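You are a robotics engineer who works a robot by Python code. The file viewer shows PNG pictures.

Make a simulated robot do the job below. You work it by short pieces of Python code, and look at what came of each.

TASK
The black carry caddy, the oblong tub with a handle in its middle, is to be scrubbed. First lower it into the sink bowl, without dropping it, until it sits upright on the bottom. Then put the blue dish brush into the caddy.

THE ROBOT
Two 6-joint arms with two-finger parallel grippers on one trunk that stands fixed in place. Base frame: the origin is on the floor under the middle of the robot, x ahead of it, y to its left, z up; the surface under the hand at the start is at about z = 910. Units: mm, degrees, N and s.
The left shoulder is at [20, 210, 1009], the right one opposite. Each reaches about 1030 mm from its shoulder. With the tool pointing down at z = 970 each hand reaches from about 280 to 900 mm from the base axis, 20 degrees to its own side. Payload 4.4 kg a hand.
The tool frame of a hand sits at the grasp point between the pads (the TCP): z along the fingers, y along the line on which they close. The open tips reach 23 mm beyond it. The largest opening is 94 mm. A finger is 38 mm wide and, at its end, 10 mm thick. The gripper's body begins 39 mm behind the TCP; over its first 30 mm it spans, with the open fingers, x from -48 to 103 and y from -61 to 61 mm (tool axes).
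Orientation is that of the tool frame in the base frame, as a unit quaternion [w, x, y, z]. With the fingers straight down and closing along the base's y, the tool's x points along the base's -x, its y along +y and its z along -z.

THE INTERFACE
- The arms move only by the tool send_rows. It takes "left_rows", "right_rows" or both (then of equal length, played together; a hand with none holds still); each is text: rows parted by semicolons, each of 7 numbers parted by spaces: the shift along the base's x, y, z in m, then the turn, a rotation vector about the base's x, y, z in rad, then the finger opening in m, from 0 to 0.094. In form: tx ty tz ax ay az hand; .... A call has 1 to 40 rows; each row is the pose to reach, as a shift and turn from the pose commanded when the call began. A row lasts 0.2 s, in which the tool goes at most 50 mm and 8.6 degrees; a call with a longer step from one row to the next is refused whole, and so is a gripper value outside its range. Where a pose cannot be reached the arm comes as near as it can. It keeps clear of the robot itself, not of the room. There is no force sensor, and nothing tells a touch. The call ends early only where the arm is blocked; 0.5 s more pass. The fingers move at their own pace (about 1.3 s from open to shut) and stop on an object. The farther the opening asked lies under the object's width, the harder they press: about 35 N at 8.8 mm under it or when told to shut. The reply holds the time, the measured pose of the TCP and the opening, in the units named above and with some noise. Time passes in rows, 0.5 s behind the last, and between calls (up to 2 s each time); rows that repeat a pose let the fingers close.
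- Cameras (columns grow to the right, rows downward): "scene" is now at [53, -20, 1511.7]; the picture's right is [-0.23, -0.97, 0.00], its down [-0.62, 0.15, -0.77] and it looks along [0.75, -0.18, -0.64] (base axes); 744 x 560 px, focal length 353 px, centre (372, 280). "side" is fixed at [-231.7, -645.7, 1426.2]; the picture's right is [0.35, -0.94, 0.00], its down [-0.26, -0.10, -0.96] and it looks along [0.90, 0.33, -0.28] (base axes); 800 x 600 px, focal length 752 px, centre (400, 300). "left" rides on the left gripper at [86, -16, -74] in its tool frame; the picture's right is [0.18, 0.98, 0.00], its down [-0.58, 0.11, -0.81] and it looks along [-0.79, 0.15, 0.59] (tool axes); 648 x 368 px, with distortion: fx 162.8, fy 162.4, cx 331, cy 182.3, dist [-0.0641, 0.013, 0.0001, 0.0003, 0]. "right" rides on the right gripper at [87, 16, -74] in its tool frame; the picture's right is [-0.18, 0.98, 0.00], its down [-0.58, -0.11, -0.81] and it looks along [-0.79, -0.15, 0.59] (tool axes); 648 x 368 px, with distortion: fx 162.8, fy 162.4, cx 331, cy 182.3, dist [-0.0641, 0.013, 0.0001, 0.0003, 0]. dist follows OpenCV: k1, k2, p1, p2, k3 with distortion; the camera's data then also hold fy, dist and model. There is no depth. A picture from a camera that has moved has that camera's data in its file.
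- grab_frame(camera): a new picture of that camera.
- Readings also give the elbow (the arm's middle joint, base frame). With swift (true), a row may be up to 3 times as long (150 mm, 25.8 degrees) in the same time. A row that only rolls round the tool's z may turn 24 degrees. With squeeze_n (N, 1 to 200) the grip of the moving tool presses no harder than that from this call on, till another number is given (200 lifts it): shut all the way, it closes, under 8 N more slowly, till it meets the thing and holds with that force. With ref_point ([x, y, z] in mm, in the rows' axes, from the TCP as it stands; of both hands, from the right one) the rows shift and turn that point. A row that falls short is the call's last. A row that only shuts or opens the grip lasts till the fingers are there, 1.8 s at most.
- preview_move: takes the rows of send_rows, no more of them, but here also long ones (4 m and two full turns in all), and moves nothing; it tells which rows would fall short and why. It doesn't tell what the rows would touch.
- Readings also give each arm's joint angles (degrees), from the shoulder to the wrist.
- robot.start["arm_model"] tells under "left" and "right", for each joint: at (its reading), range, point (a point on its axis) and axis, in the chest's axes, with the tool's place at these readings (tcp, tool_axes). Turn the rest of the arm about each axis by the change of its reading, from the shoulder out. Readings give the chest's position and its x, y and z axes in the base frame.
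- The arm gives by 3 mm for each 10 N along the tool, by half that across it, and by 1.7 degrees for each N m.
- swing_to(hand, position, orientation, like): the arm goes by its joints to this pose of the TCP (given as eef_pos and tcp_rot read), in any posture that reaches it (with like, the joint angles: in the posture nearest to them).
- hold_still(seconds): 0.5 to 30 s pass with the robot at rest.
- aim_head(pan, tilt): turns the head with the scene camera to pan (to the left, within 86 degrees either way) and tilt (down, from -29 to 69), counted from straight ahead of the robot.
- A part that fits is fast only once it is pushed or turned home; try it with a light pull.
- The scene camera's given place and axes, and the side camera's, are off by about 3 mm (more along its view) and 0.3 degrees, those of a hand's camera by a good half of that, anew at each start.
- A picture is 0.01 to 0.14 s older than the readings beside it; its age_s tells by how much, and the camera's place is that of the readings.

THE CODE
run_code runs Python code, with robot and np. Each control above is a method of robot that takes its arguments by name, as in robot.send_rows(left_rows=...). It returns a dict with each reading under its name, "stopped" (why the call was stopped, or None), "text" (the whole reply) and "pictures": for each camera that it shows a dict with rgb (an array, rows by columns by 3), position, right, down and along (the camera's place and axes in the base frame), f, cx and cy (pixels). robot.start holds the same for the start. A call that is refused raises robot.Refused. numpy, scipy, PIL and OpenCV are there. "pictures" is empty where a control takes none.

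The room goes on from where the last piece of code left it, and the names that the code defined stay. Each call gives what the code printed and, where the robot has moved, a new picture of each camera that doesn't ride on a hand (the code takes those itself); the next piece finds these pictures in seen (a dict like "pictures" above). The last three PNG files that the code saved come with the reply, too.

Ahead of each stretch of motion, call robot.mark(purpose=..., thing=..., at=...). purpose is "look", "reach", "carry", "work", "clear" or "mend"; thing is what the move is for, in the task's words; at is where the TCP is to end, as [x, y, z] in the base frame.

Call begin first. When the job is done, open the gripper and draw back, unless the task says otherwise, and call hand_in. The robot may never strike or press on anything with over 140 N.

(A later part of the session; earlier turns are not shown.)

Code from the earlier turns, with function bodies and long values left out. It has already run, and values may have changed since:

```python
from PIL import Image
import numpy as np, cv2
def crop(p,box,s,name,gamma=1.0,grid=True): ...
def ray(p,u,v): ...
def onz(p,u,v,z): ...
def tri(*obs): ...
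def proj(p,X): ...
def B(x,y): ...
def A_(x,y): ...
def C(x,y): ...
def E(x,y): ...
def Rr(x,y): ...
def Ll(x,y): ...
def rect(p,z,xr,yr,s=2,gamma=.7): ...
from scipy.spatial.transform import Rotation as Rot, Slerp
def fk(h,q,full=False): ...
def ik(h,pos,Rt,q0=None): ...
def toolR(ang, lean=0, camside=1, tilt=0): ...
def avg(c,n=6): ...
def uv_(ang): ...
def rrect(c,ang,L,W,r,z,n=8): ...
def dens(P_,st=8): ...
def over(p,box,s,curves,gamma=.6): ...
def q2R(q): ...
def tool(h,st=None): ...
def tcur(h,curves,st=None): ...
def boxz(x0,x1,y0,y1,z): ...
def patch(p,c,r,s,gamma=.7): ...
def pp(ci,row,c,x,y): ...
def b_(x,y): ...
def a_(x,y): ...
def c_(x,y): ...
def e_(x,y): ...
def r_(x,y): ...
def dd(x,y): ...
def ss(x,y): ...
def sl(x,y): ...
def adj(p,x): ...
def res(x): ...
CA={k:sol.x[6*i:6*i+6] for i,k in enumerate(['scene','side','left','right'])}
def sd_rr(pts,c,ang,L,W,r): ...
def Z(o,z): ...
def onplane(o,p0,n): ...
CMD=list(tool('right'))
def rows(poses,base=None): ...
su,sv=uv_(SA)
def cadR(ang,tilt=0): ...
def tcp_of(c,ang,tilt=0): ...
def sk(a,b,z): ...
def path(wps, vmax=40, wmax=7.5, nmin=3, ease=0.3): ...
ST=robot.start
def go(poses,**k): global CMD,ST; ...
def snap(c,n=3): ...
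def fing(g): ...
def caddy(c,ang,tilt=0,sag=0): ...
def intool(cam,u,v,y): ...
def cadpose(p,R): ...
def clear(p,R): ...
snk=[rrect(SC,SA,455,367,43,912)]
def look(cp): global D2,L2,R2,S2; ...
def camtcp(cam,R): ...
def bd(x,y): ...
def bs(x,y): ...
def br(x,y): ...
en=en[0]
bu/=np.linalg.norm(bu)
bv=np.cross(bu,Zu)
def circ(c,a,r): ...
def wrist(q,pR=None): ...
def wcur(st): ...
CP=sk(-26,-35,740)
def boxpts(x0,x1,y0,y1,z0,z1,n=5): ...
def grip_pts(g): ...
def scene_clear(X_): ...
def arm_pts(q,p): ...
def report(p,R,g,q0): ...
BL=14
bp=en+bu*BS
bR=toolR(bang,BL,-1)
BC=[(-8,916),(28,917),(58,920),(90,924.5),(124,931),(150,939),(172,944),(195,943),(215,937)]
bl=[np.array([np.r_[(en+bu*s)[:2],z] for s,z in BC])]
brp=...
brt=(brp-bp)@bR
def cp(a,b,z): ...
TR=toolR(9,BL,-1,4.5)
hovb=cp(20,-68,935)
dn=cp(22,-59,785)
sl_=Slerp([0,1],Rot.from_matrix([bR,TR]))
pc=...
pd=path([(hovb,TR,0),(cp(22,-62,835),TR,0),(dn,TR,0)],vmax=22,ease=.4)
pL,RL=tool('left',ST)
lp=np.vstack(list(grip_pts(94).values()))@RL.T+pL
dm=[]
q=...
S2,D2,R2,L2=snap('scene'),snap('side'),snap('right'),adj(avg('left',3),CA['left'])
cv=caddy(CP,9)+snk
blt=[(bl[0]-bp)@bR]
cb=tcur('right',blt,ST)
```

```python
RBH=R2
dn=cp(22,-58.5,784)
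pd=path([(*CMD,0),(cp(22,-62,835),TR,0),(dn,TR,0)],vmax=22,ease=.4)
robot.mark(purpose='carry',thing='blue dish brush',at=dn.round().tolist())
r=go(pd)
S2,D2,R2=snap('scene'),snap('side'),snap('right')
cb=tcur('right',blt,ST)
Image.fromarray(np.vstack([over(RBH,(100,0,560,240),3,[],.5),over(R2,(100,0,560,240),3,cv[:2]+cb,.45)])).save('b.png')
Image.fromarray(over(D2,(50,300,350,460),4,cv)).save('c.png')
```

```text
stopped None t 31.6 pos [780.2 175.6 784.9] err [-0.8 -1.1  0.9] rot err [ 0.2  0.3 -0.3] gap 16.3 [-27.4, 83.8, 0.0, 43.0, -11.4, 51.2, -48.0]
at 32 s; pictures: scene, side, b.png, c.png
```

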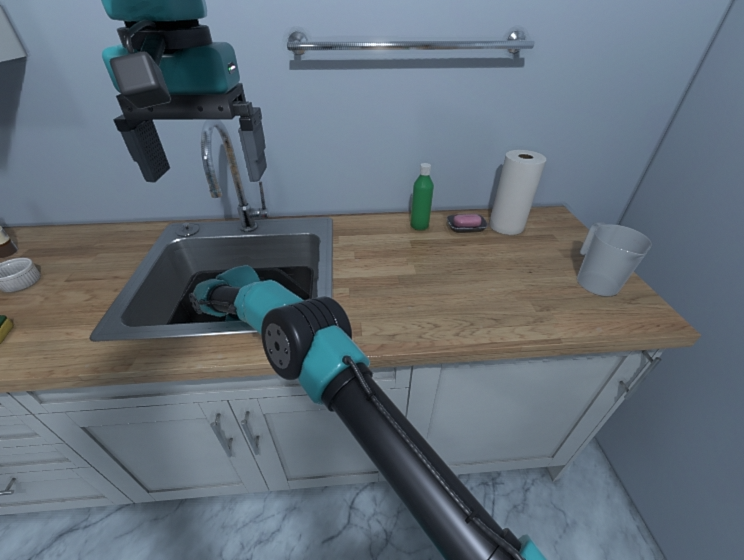

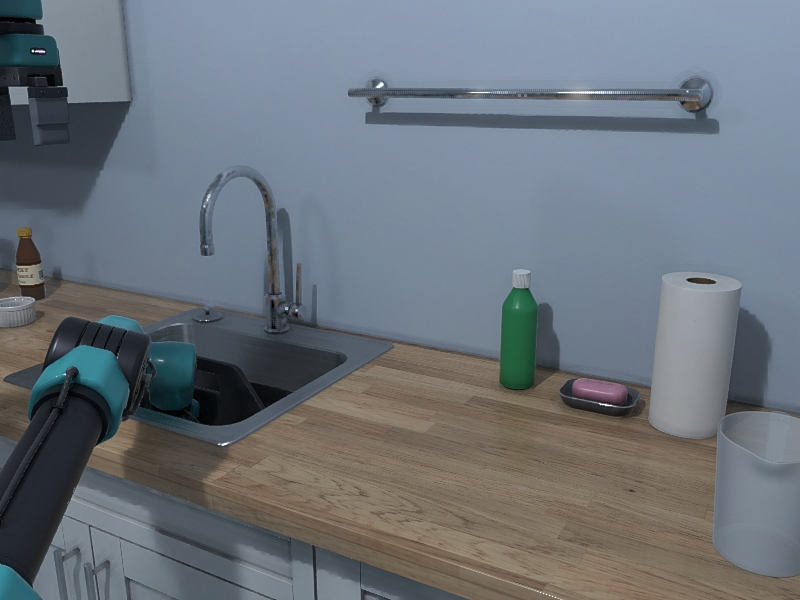

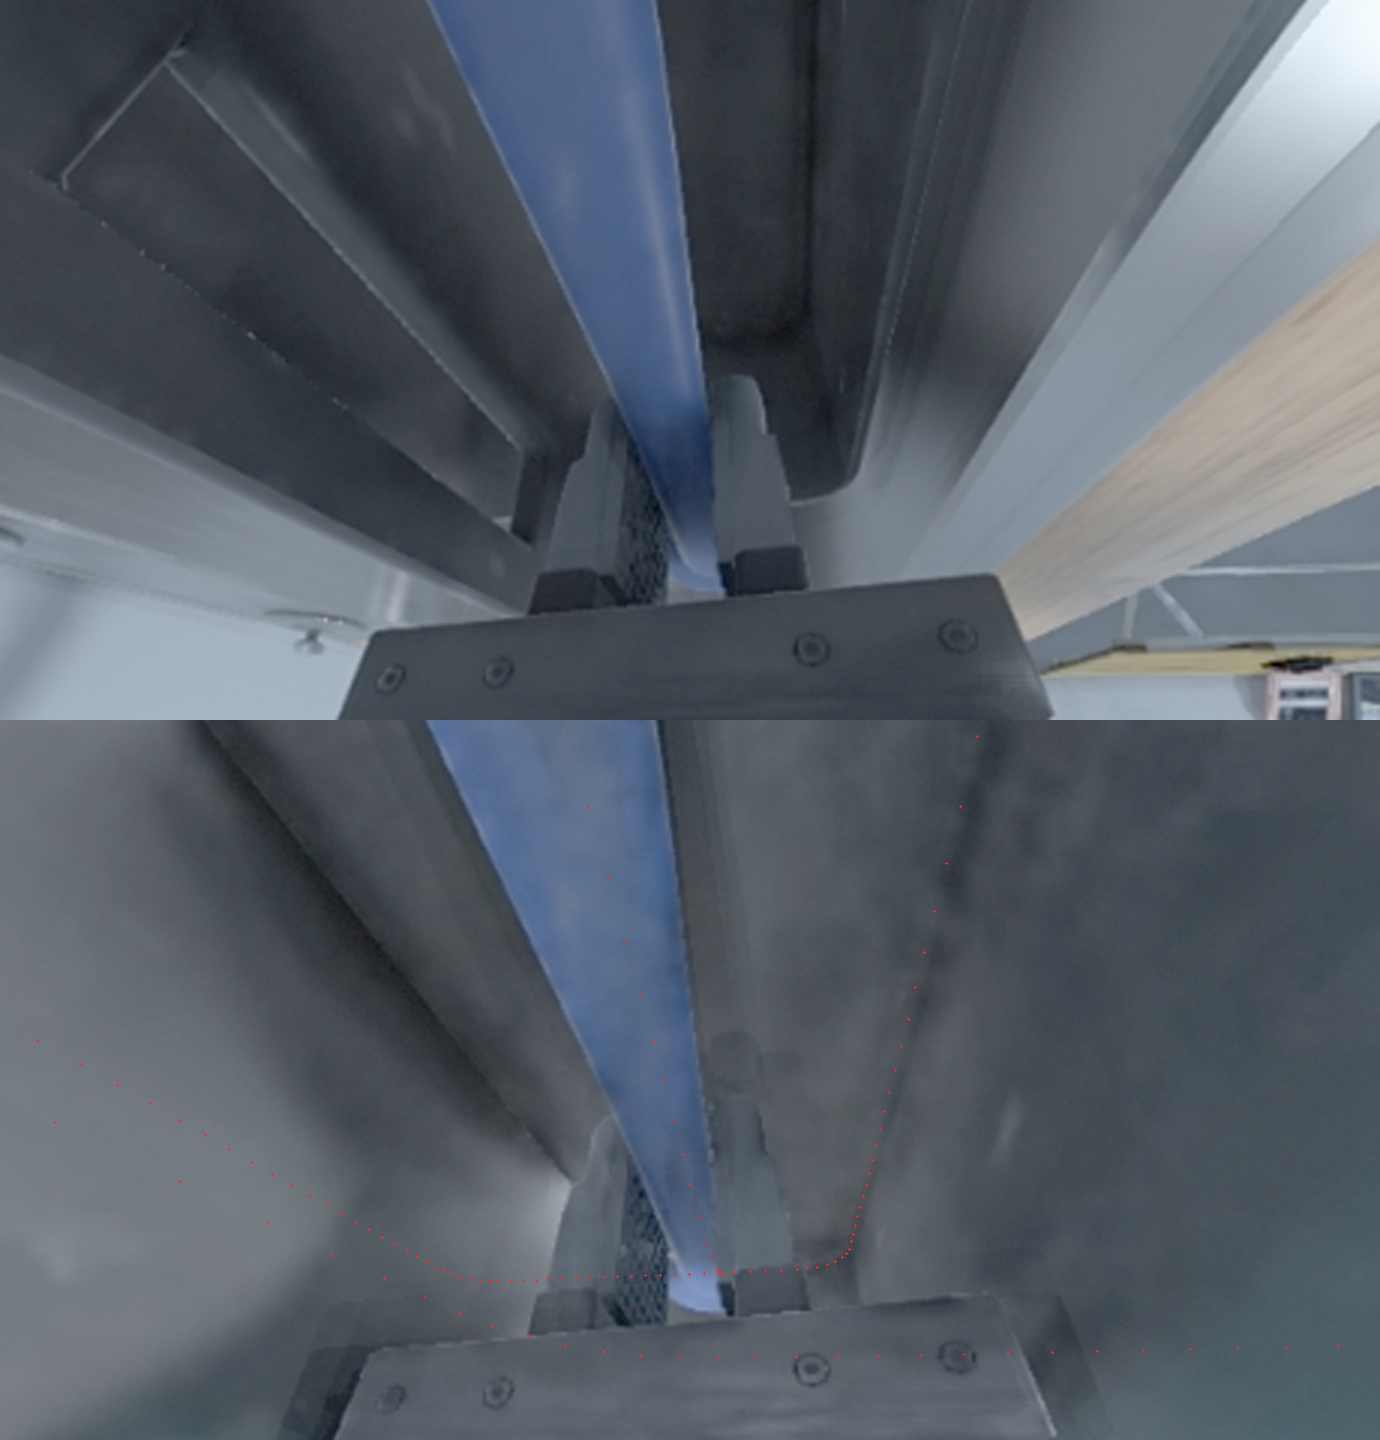

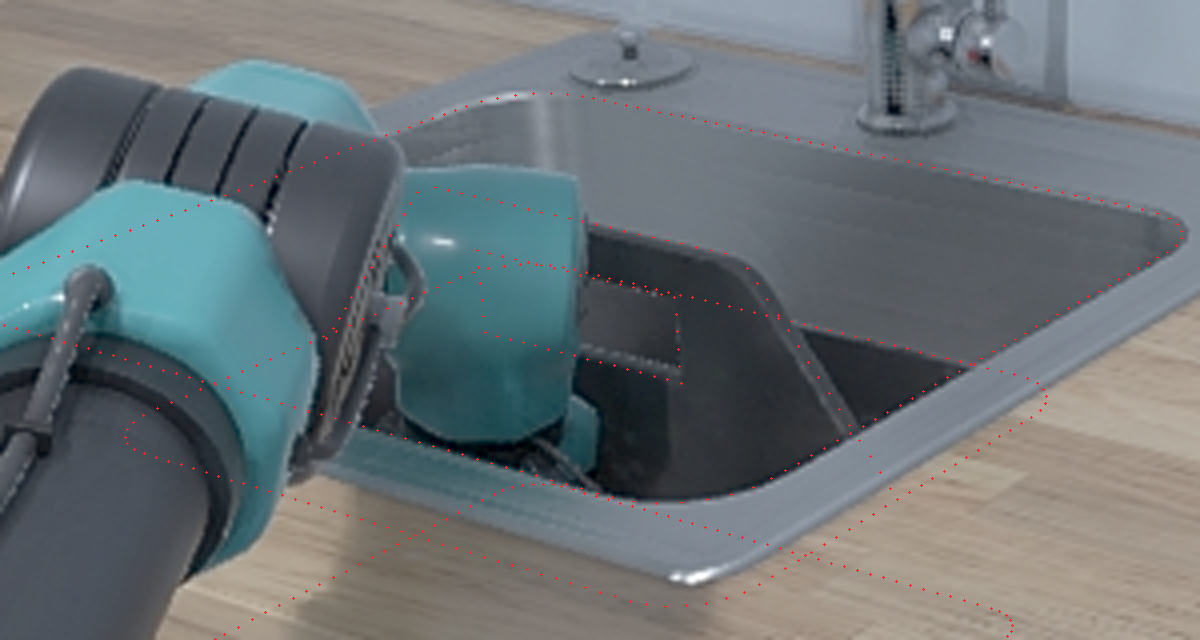

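```python
endp=np.array([742.,-70,1075])
pw=path([(dn,TR,38),(cp(22,-62,835),TR,38),(cp(21,-67,915),TR,38),(cp(2,-72,990),TR,48),(np.array([750.,50,1045]),TR,75),(endp,TR,94)],vmax=40,ease=.3)
print(len(pw),robot.preview_move(right_rows=rows(pw))['text'])
q=ST['right_joint angles'];mn=[]
for p,R,g in pw:
    q,e,o=report(p,R,g,q);mn.append((min(v.min() for v in o.values()),round(np.linalg.norm(lp-fk('right',q,True)[2][3],axis=1).min())))
print(np.array(mn).T);assert min(m[0] for m in mn)>=6 and min(m[1] for m in mn)>125
robot.mark(purpose='clear',thing='blue dish brush',at=endp.tolist())
r=go([(dn,TR,38)]);assert r['right_finger_gap']>32
RO=snap('right')
r=go(pw)
S2,D2,R2,L2=snap('scene'),snap('side'),snap('right'),adj(avg('left',3),CA['left'])
Image.fromarray(np.vstack([over(S2,(80,200,380,350),4,cv),over(L2,(250,70,450,190),6,[],.5)])).save('a.png')
Image.fromarray(over(R2,(200,0,460,220),5,[],.5)).save('b.png')
Image.fromarray(over(RO,(100,0,560,240),3,[],.5)).save('c.png')
```

```text
17 every row is in reach
[[  7.   8.   9.  11.  13.  16.  26.  31.  46.  59.  54.  66. 100. 126. 129. 130. 130.]
 [266. 260. 246. 227. 205. 186. 166. 145. 131. 131. 143. 161. 181. 198. 209. 213. 214.]]
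stopped None t 32.3 pos [780.2 175.6 785. ] err [-0.8 -1.1  1. ] rot err [ 0.2  0.3 -0.3] gap 38.5 [-27.4, 83.8, 0.0, 43.0, -11.4, 51.2, -48.0]
stopped None t 36.2 pos [ 741.1  -70.  1075.1] err [-0.9  0.   0.1] rot err [-0.1  0.4  0.1] gap 94.0 [-19.5, 45.5, 0.0, 69.6, -9.6, 61.8, -58.9]
at 36 s; pictures: scene, side, a.png, b.png, c.png
```

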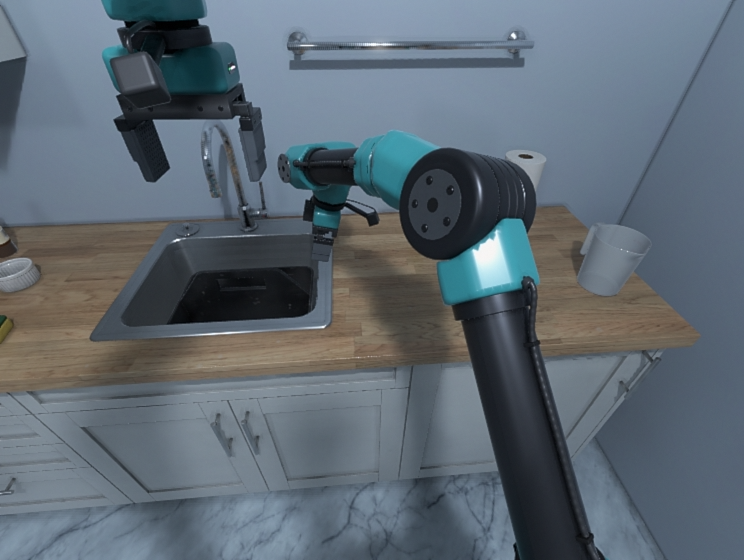

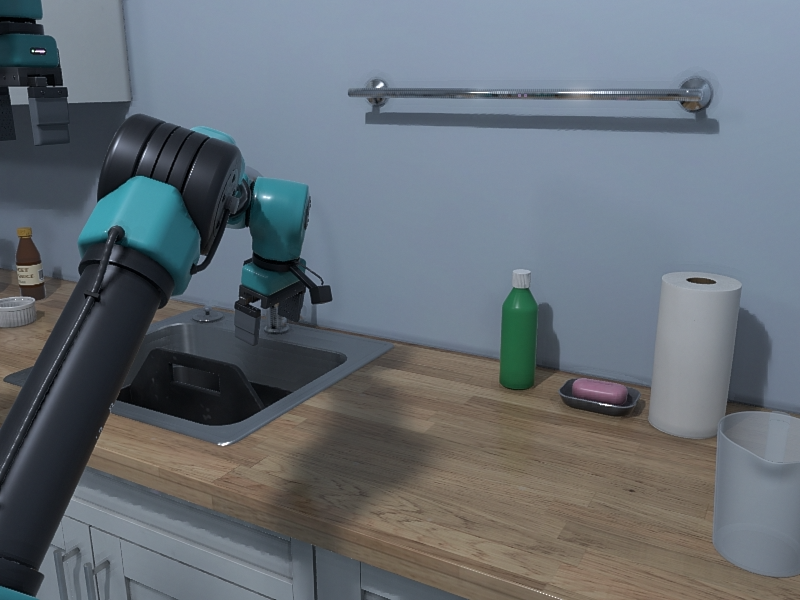

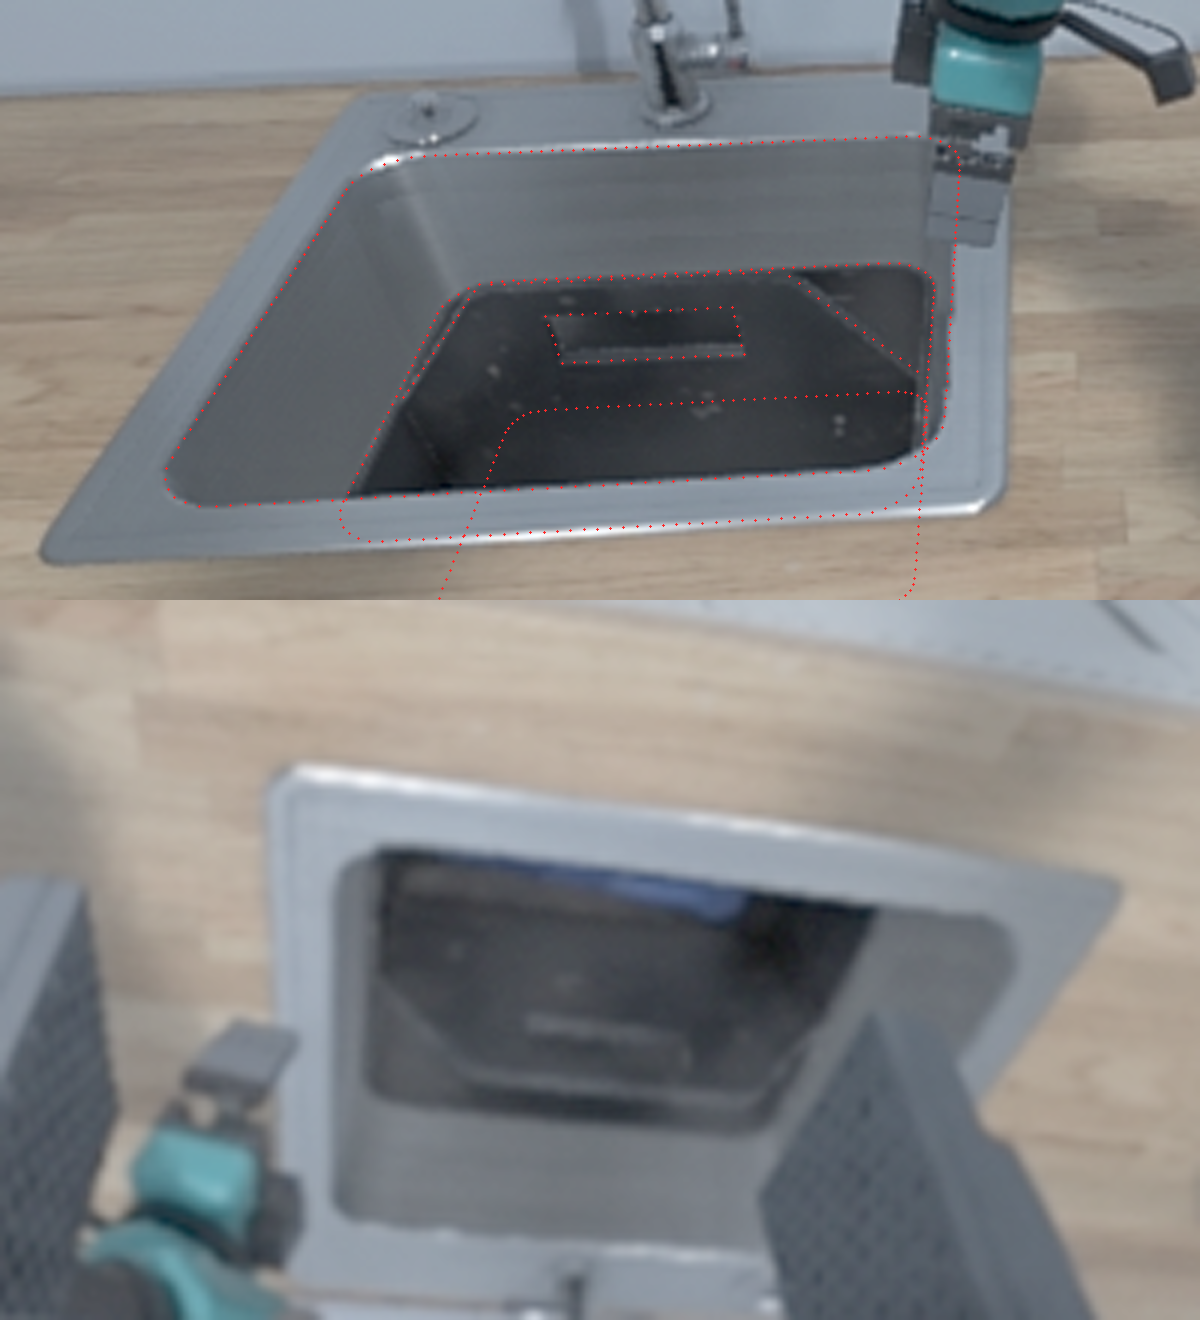

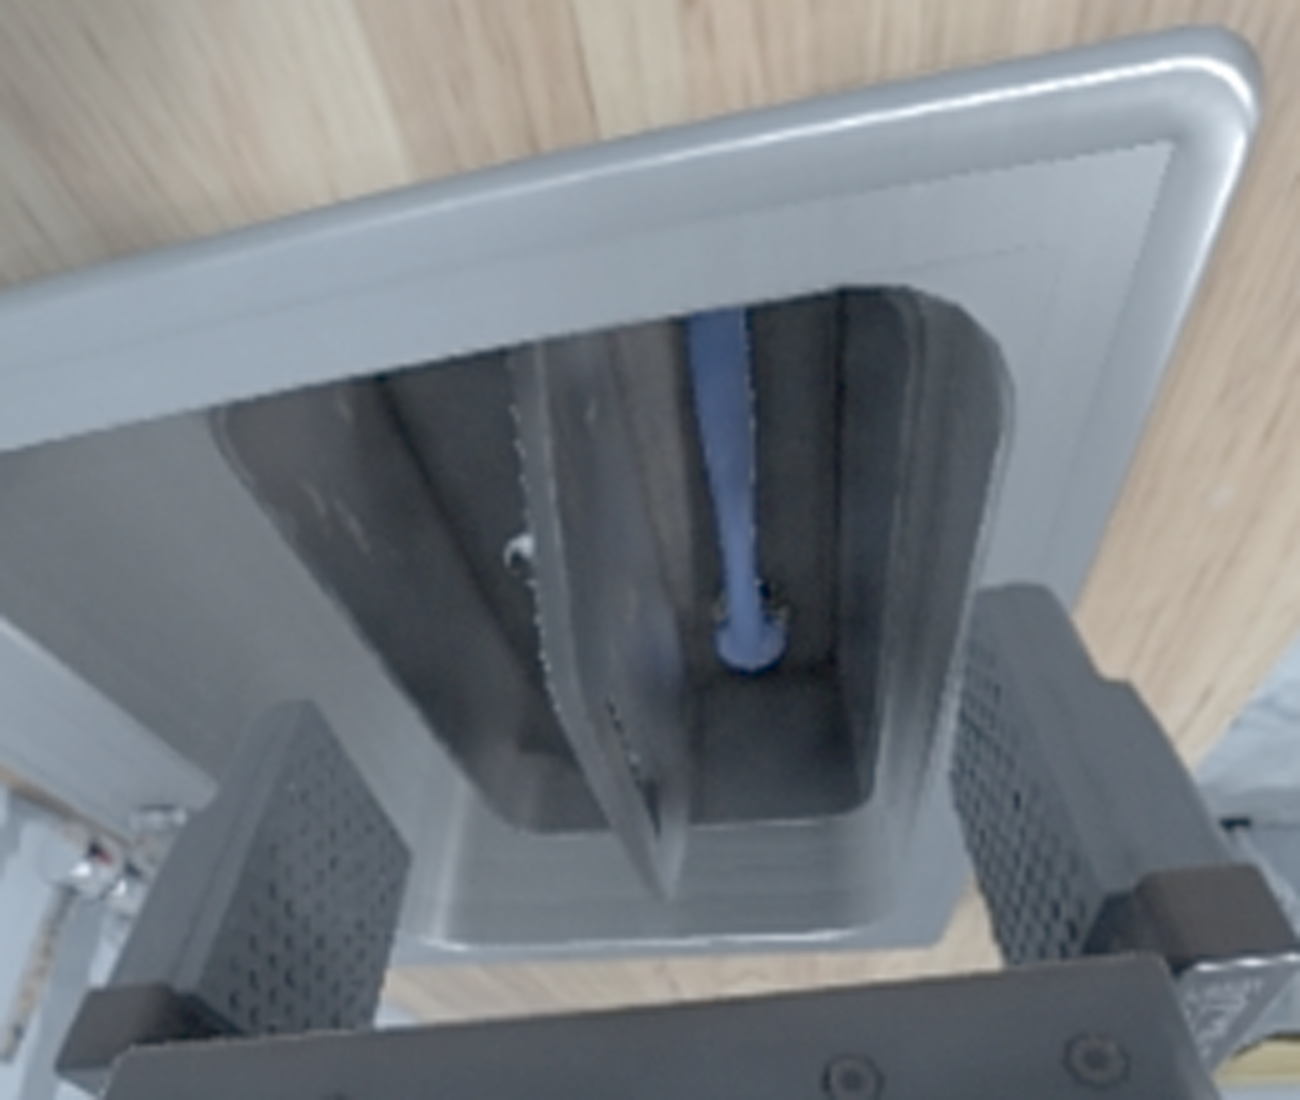

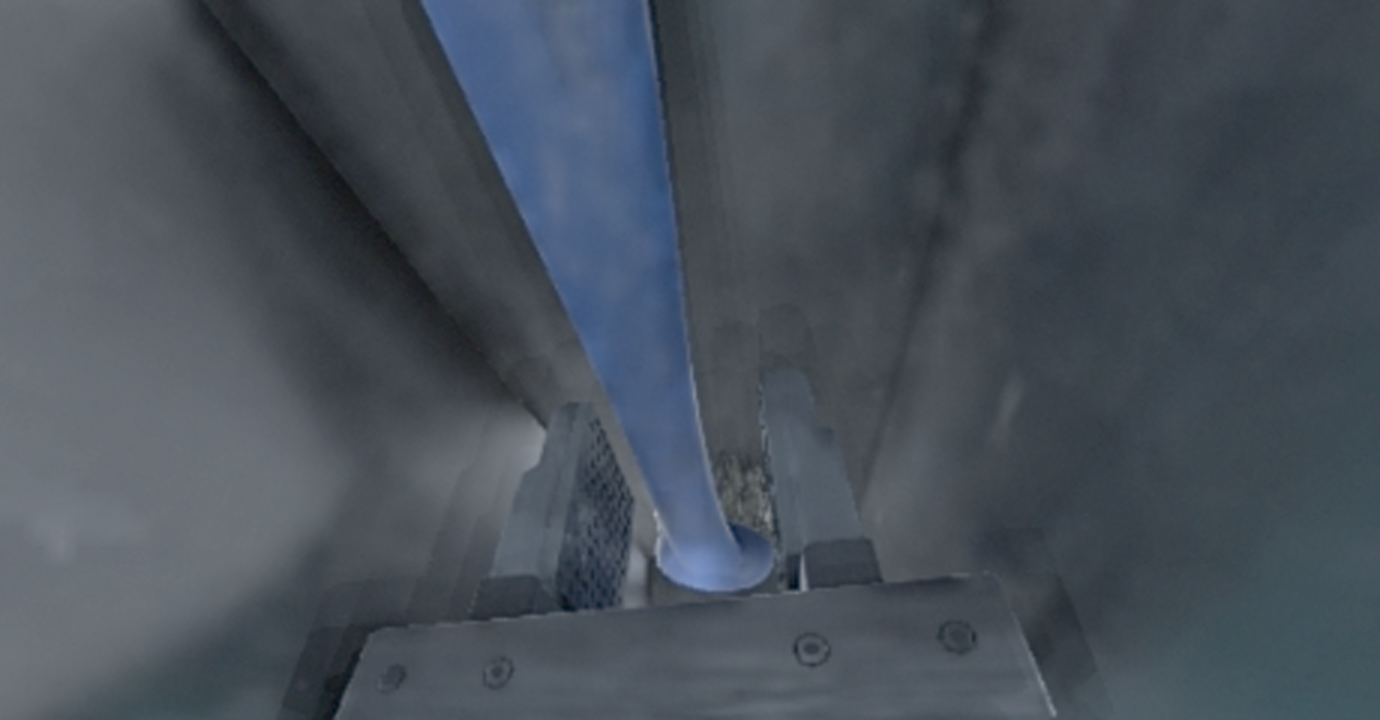

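Request:
hand_in()

```text
Handed in.
```

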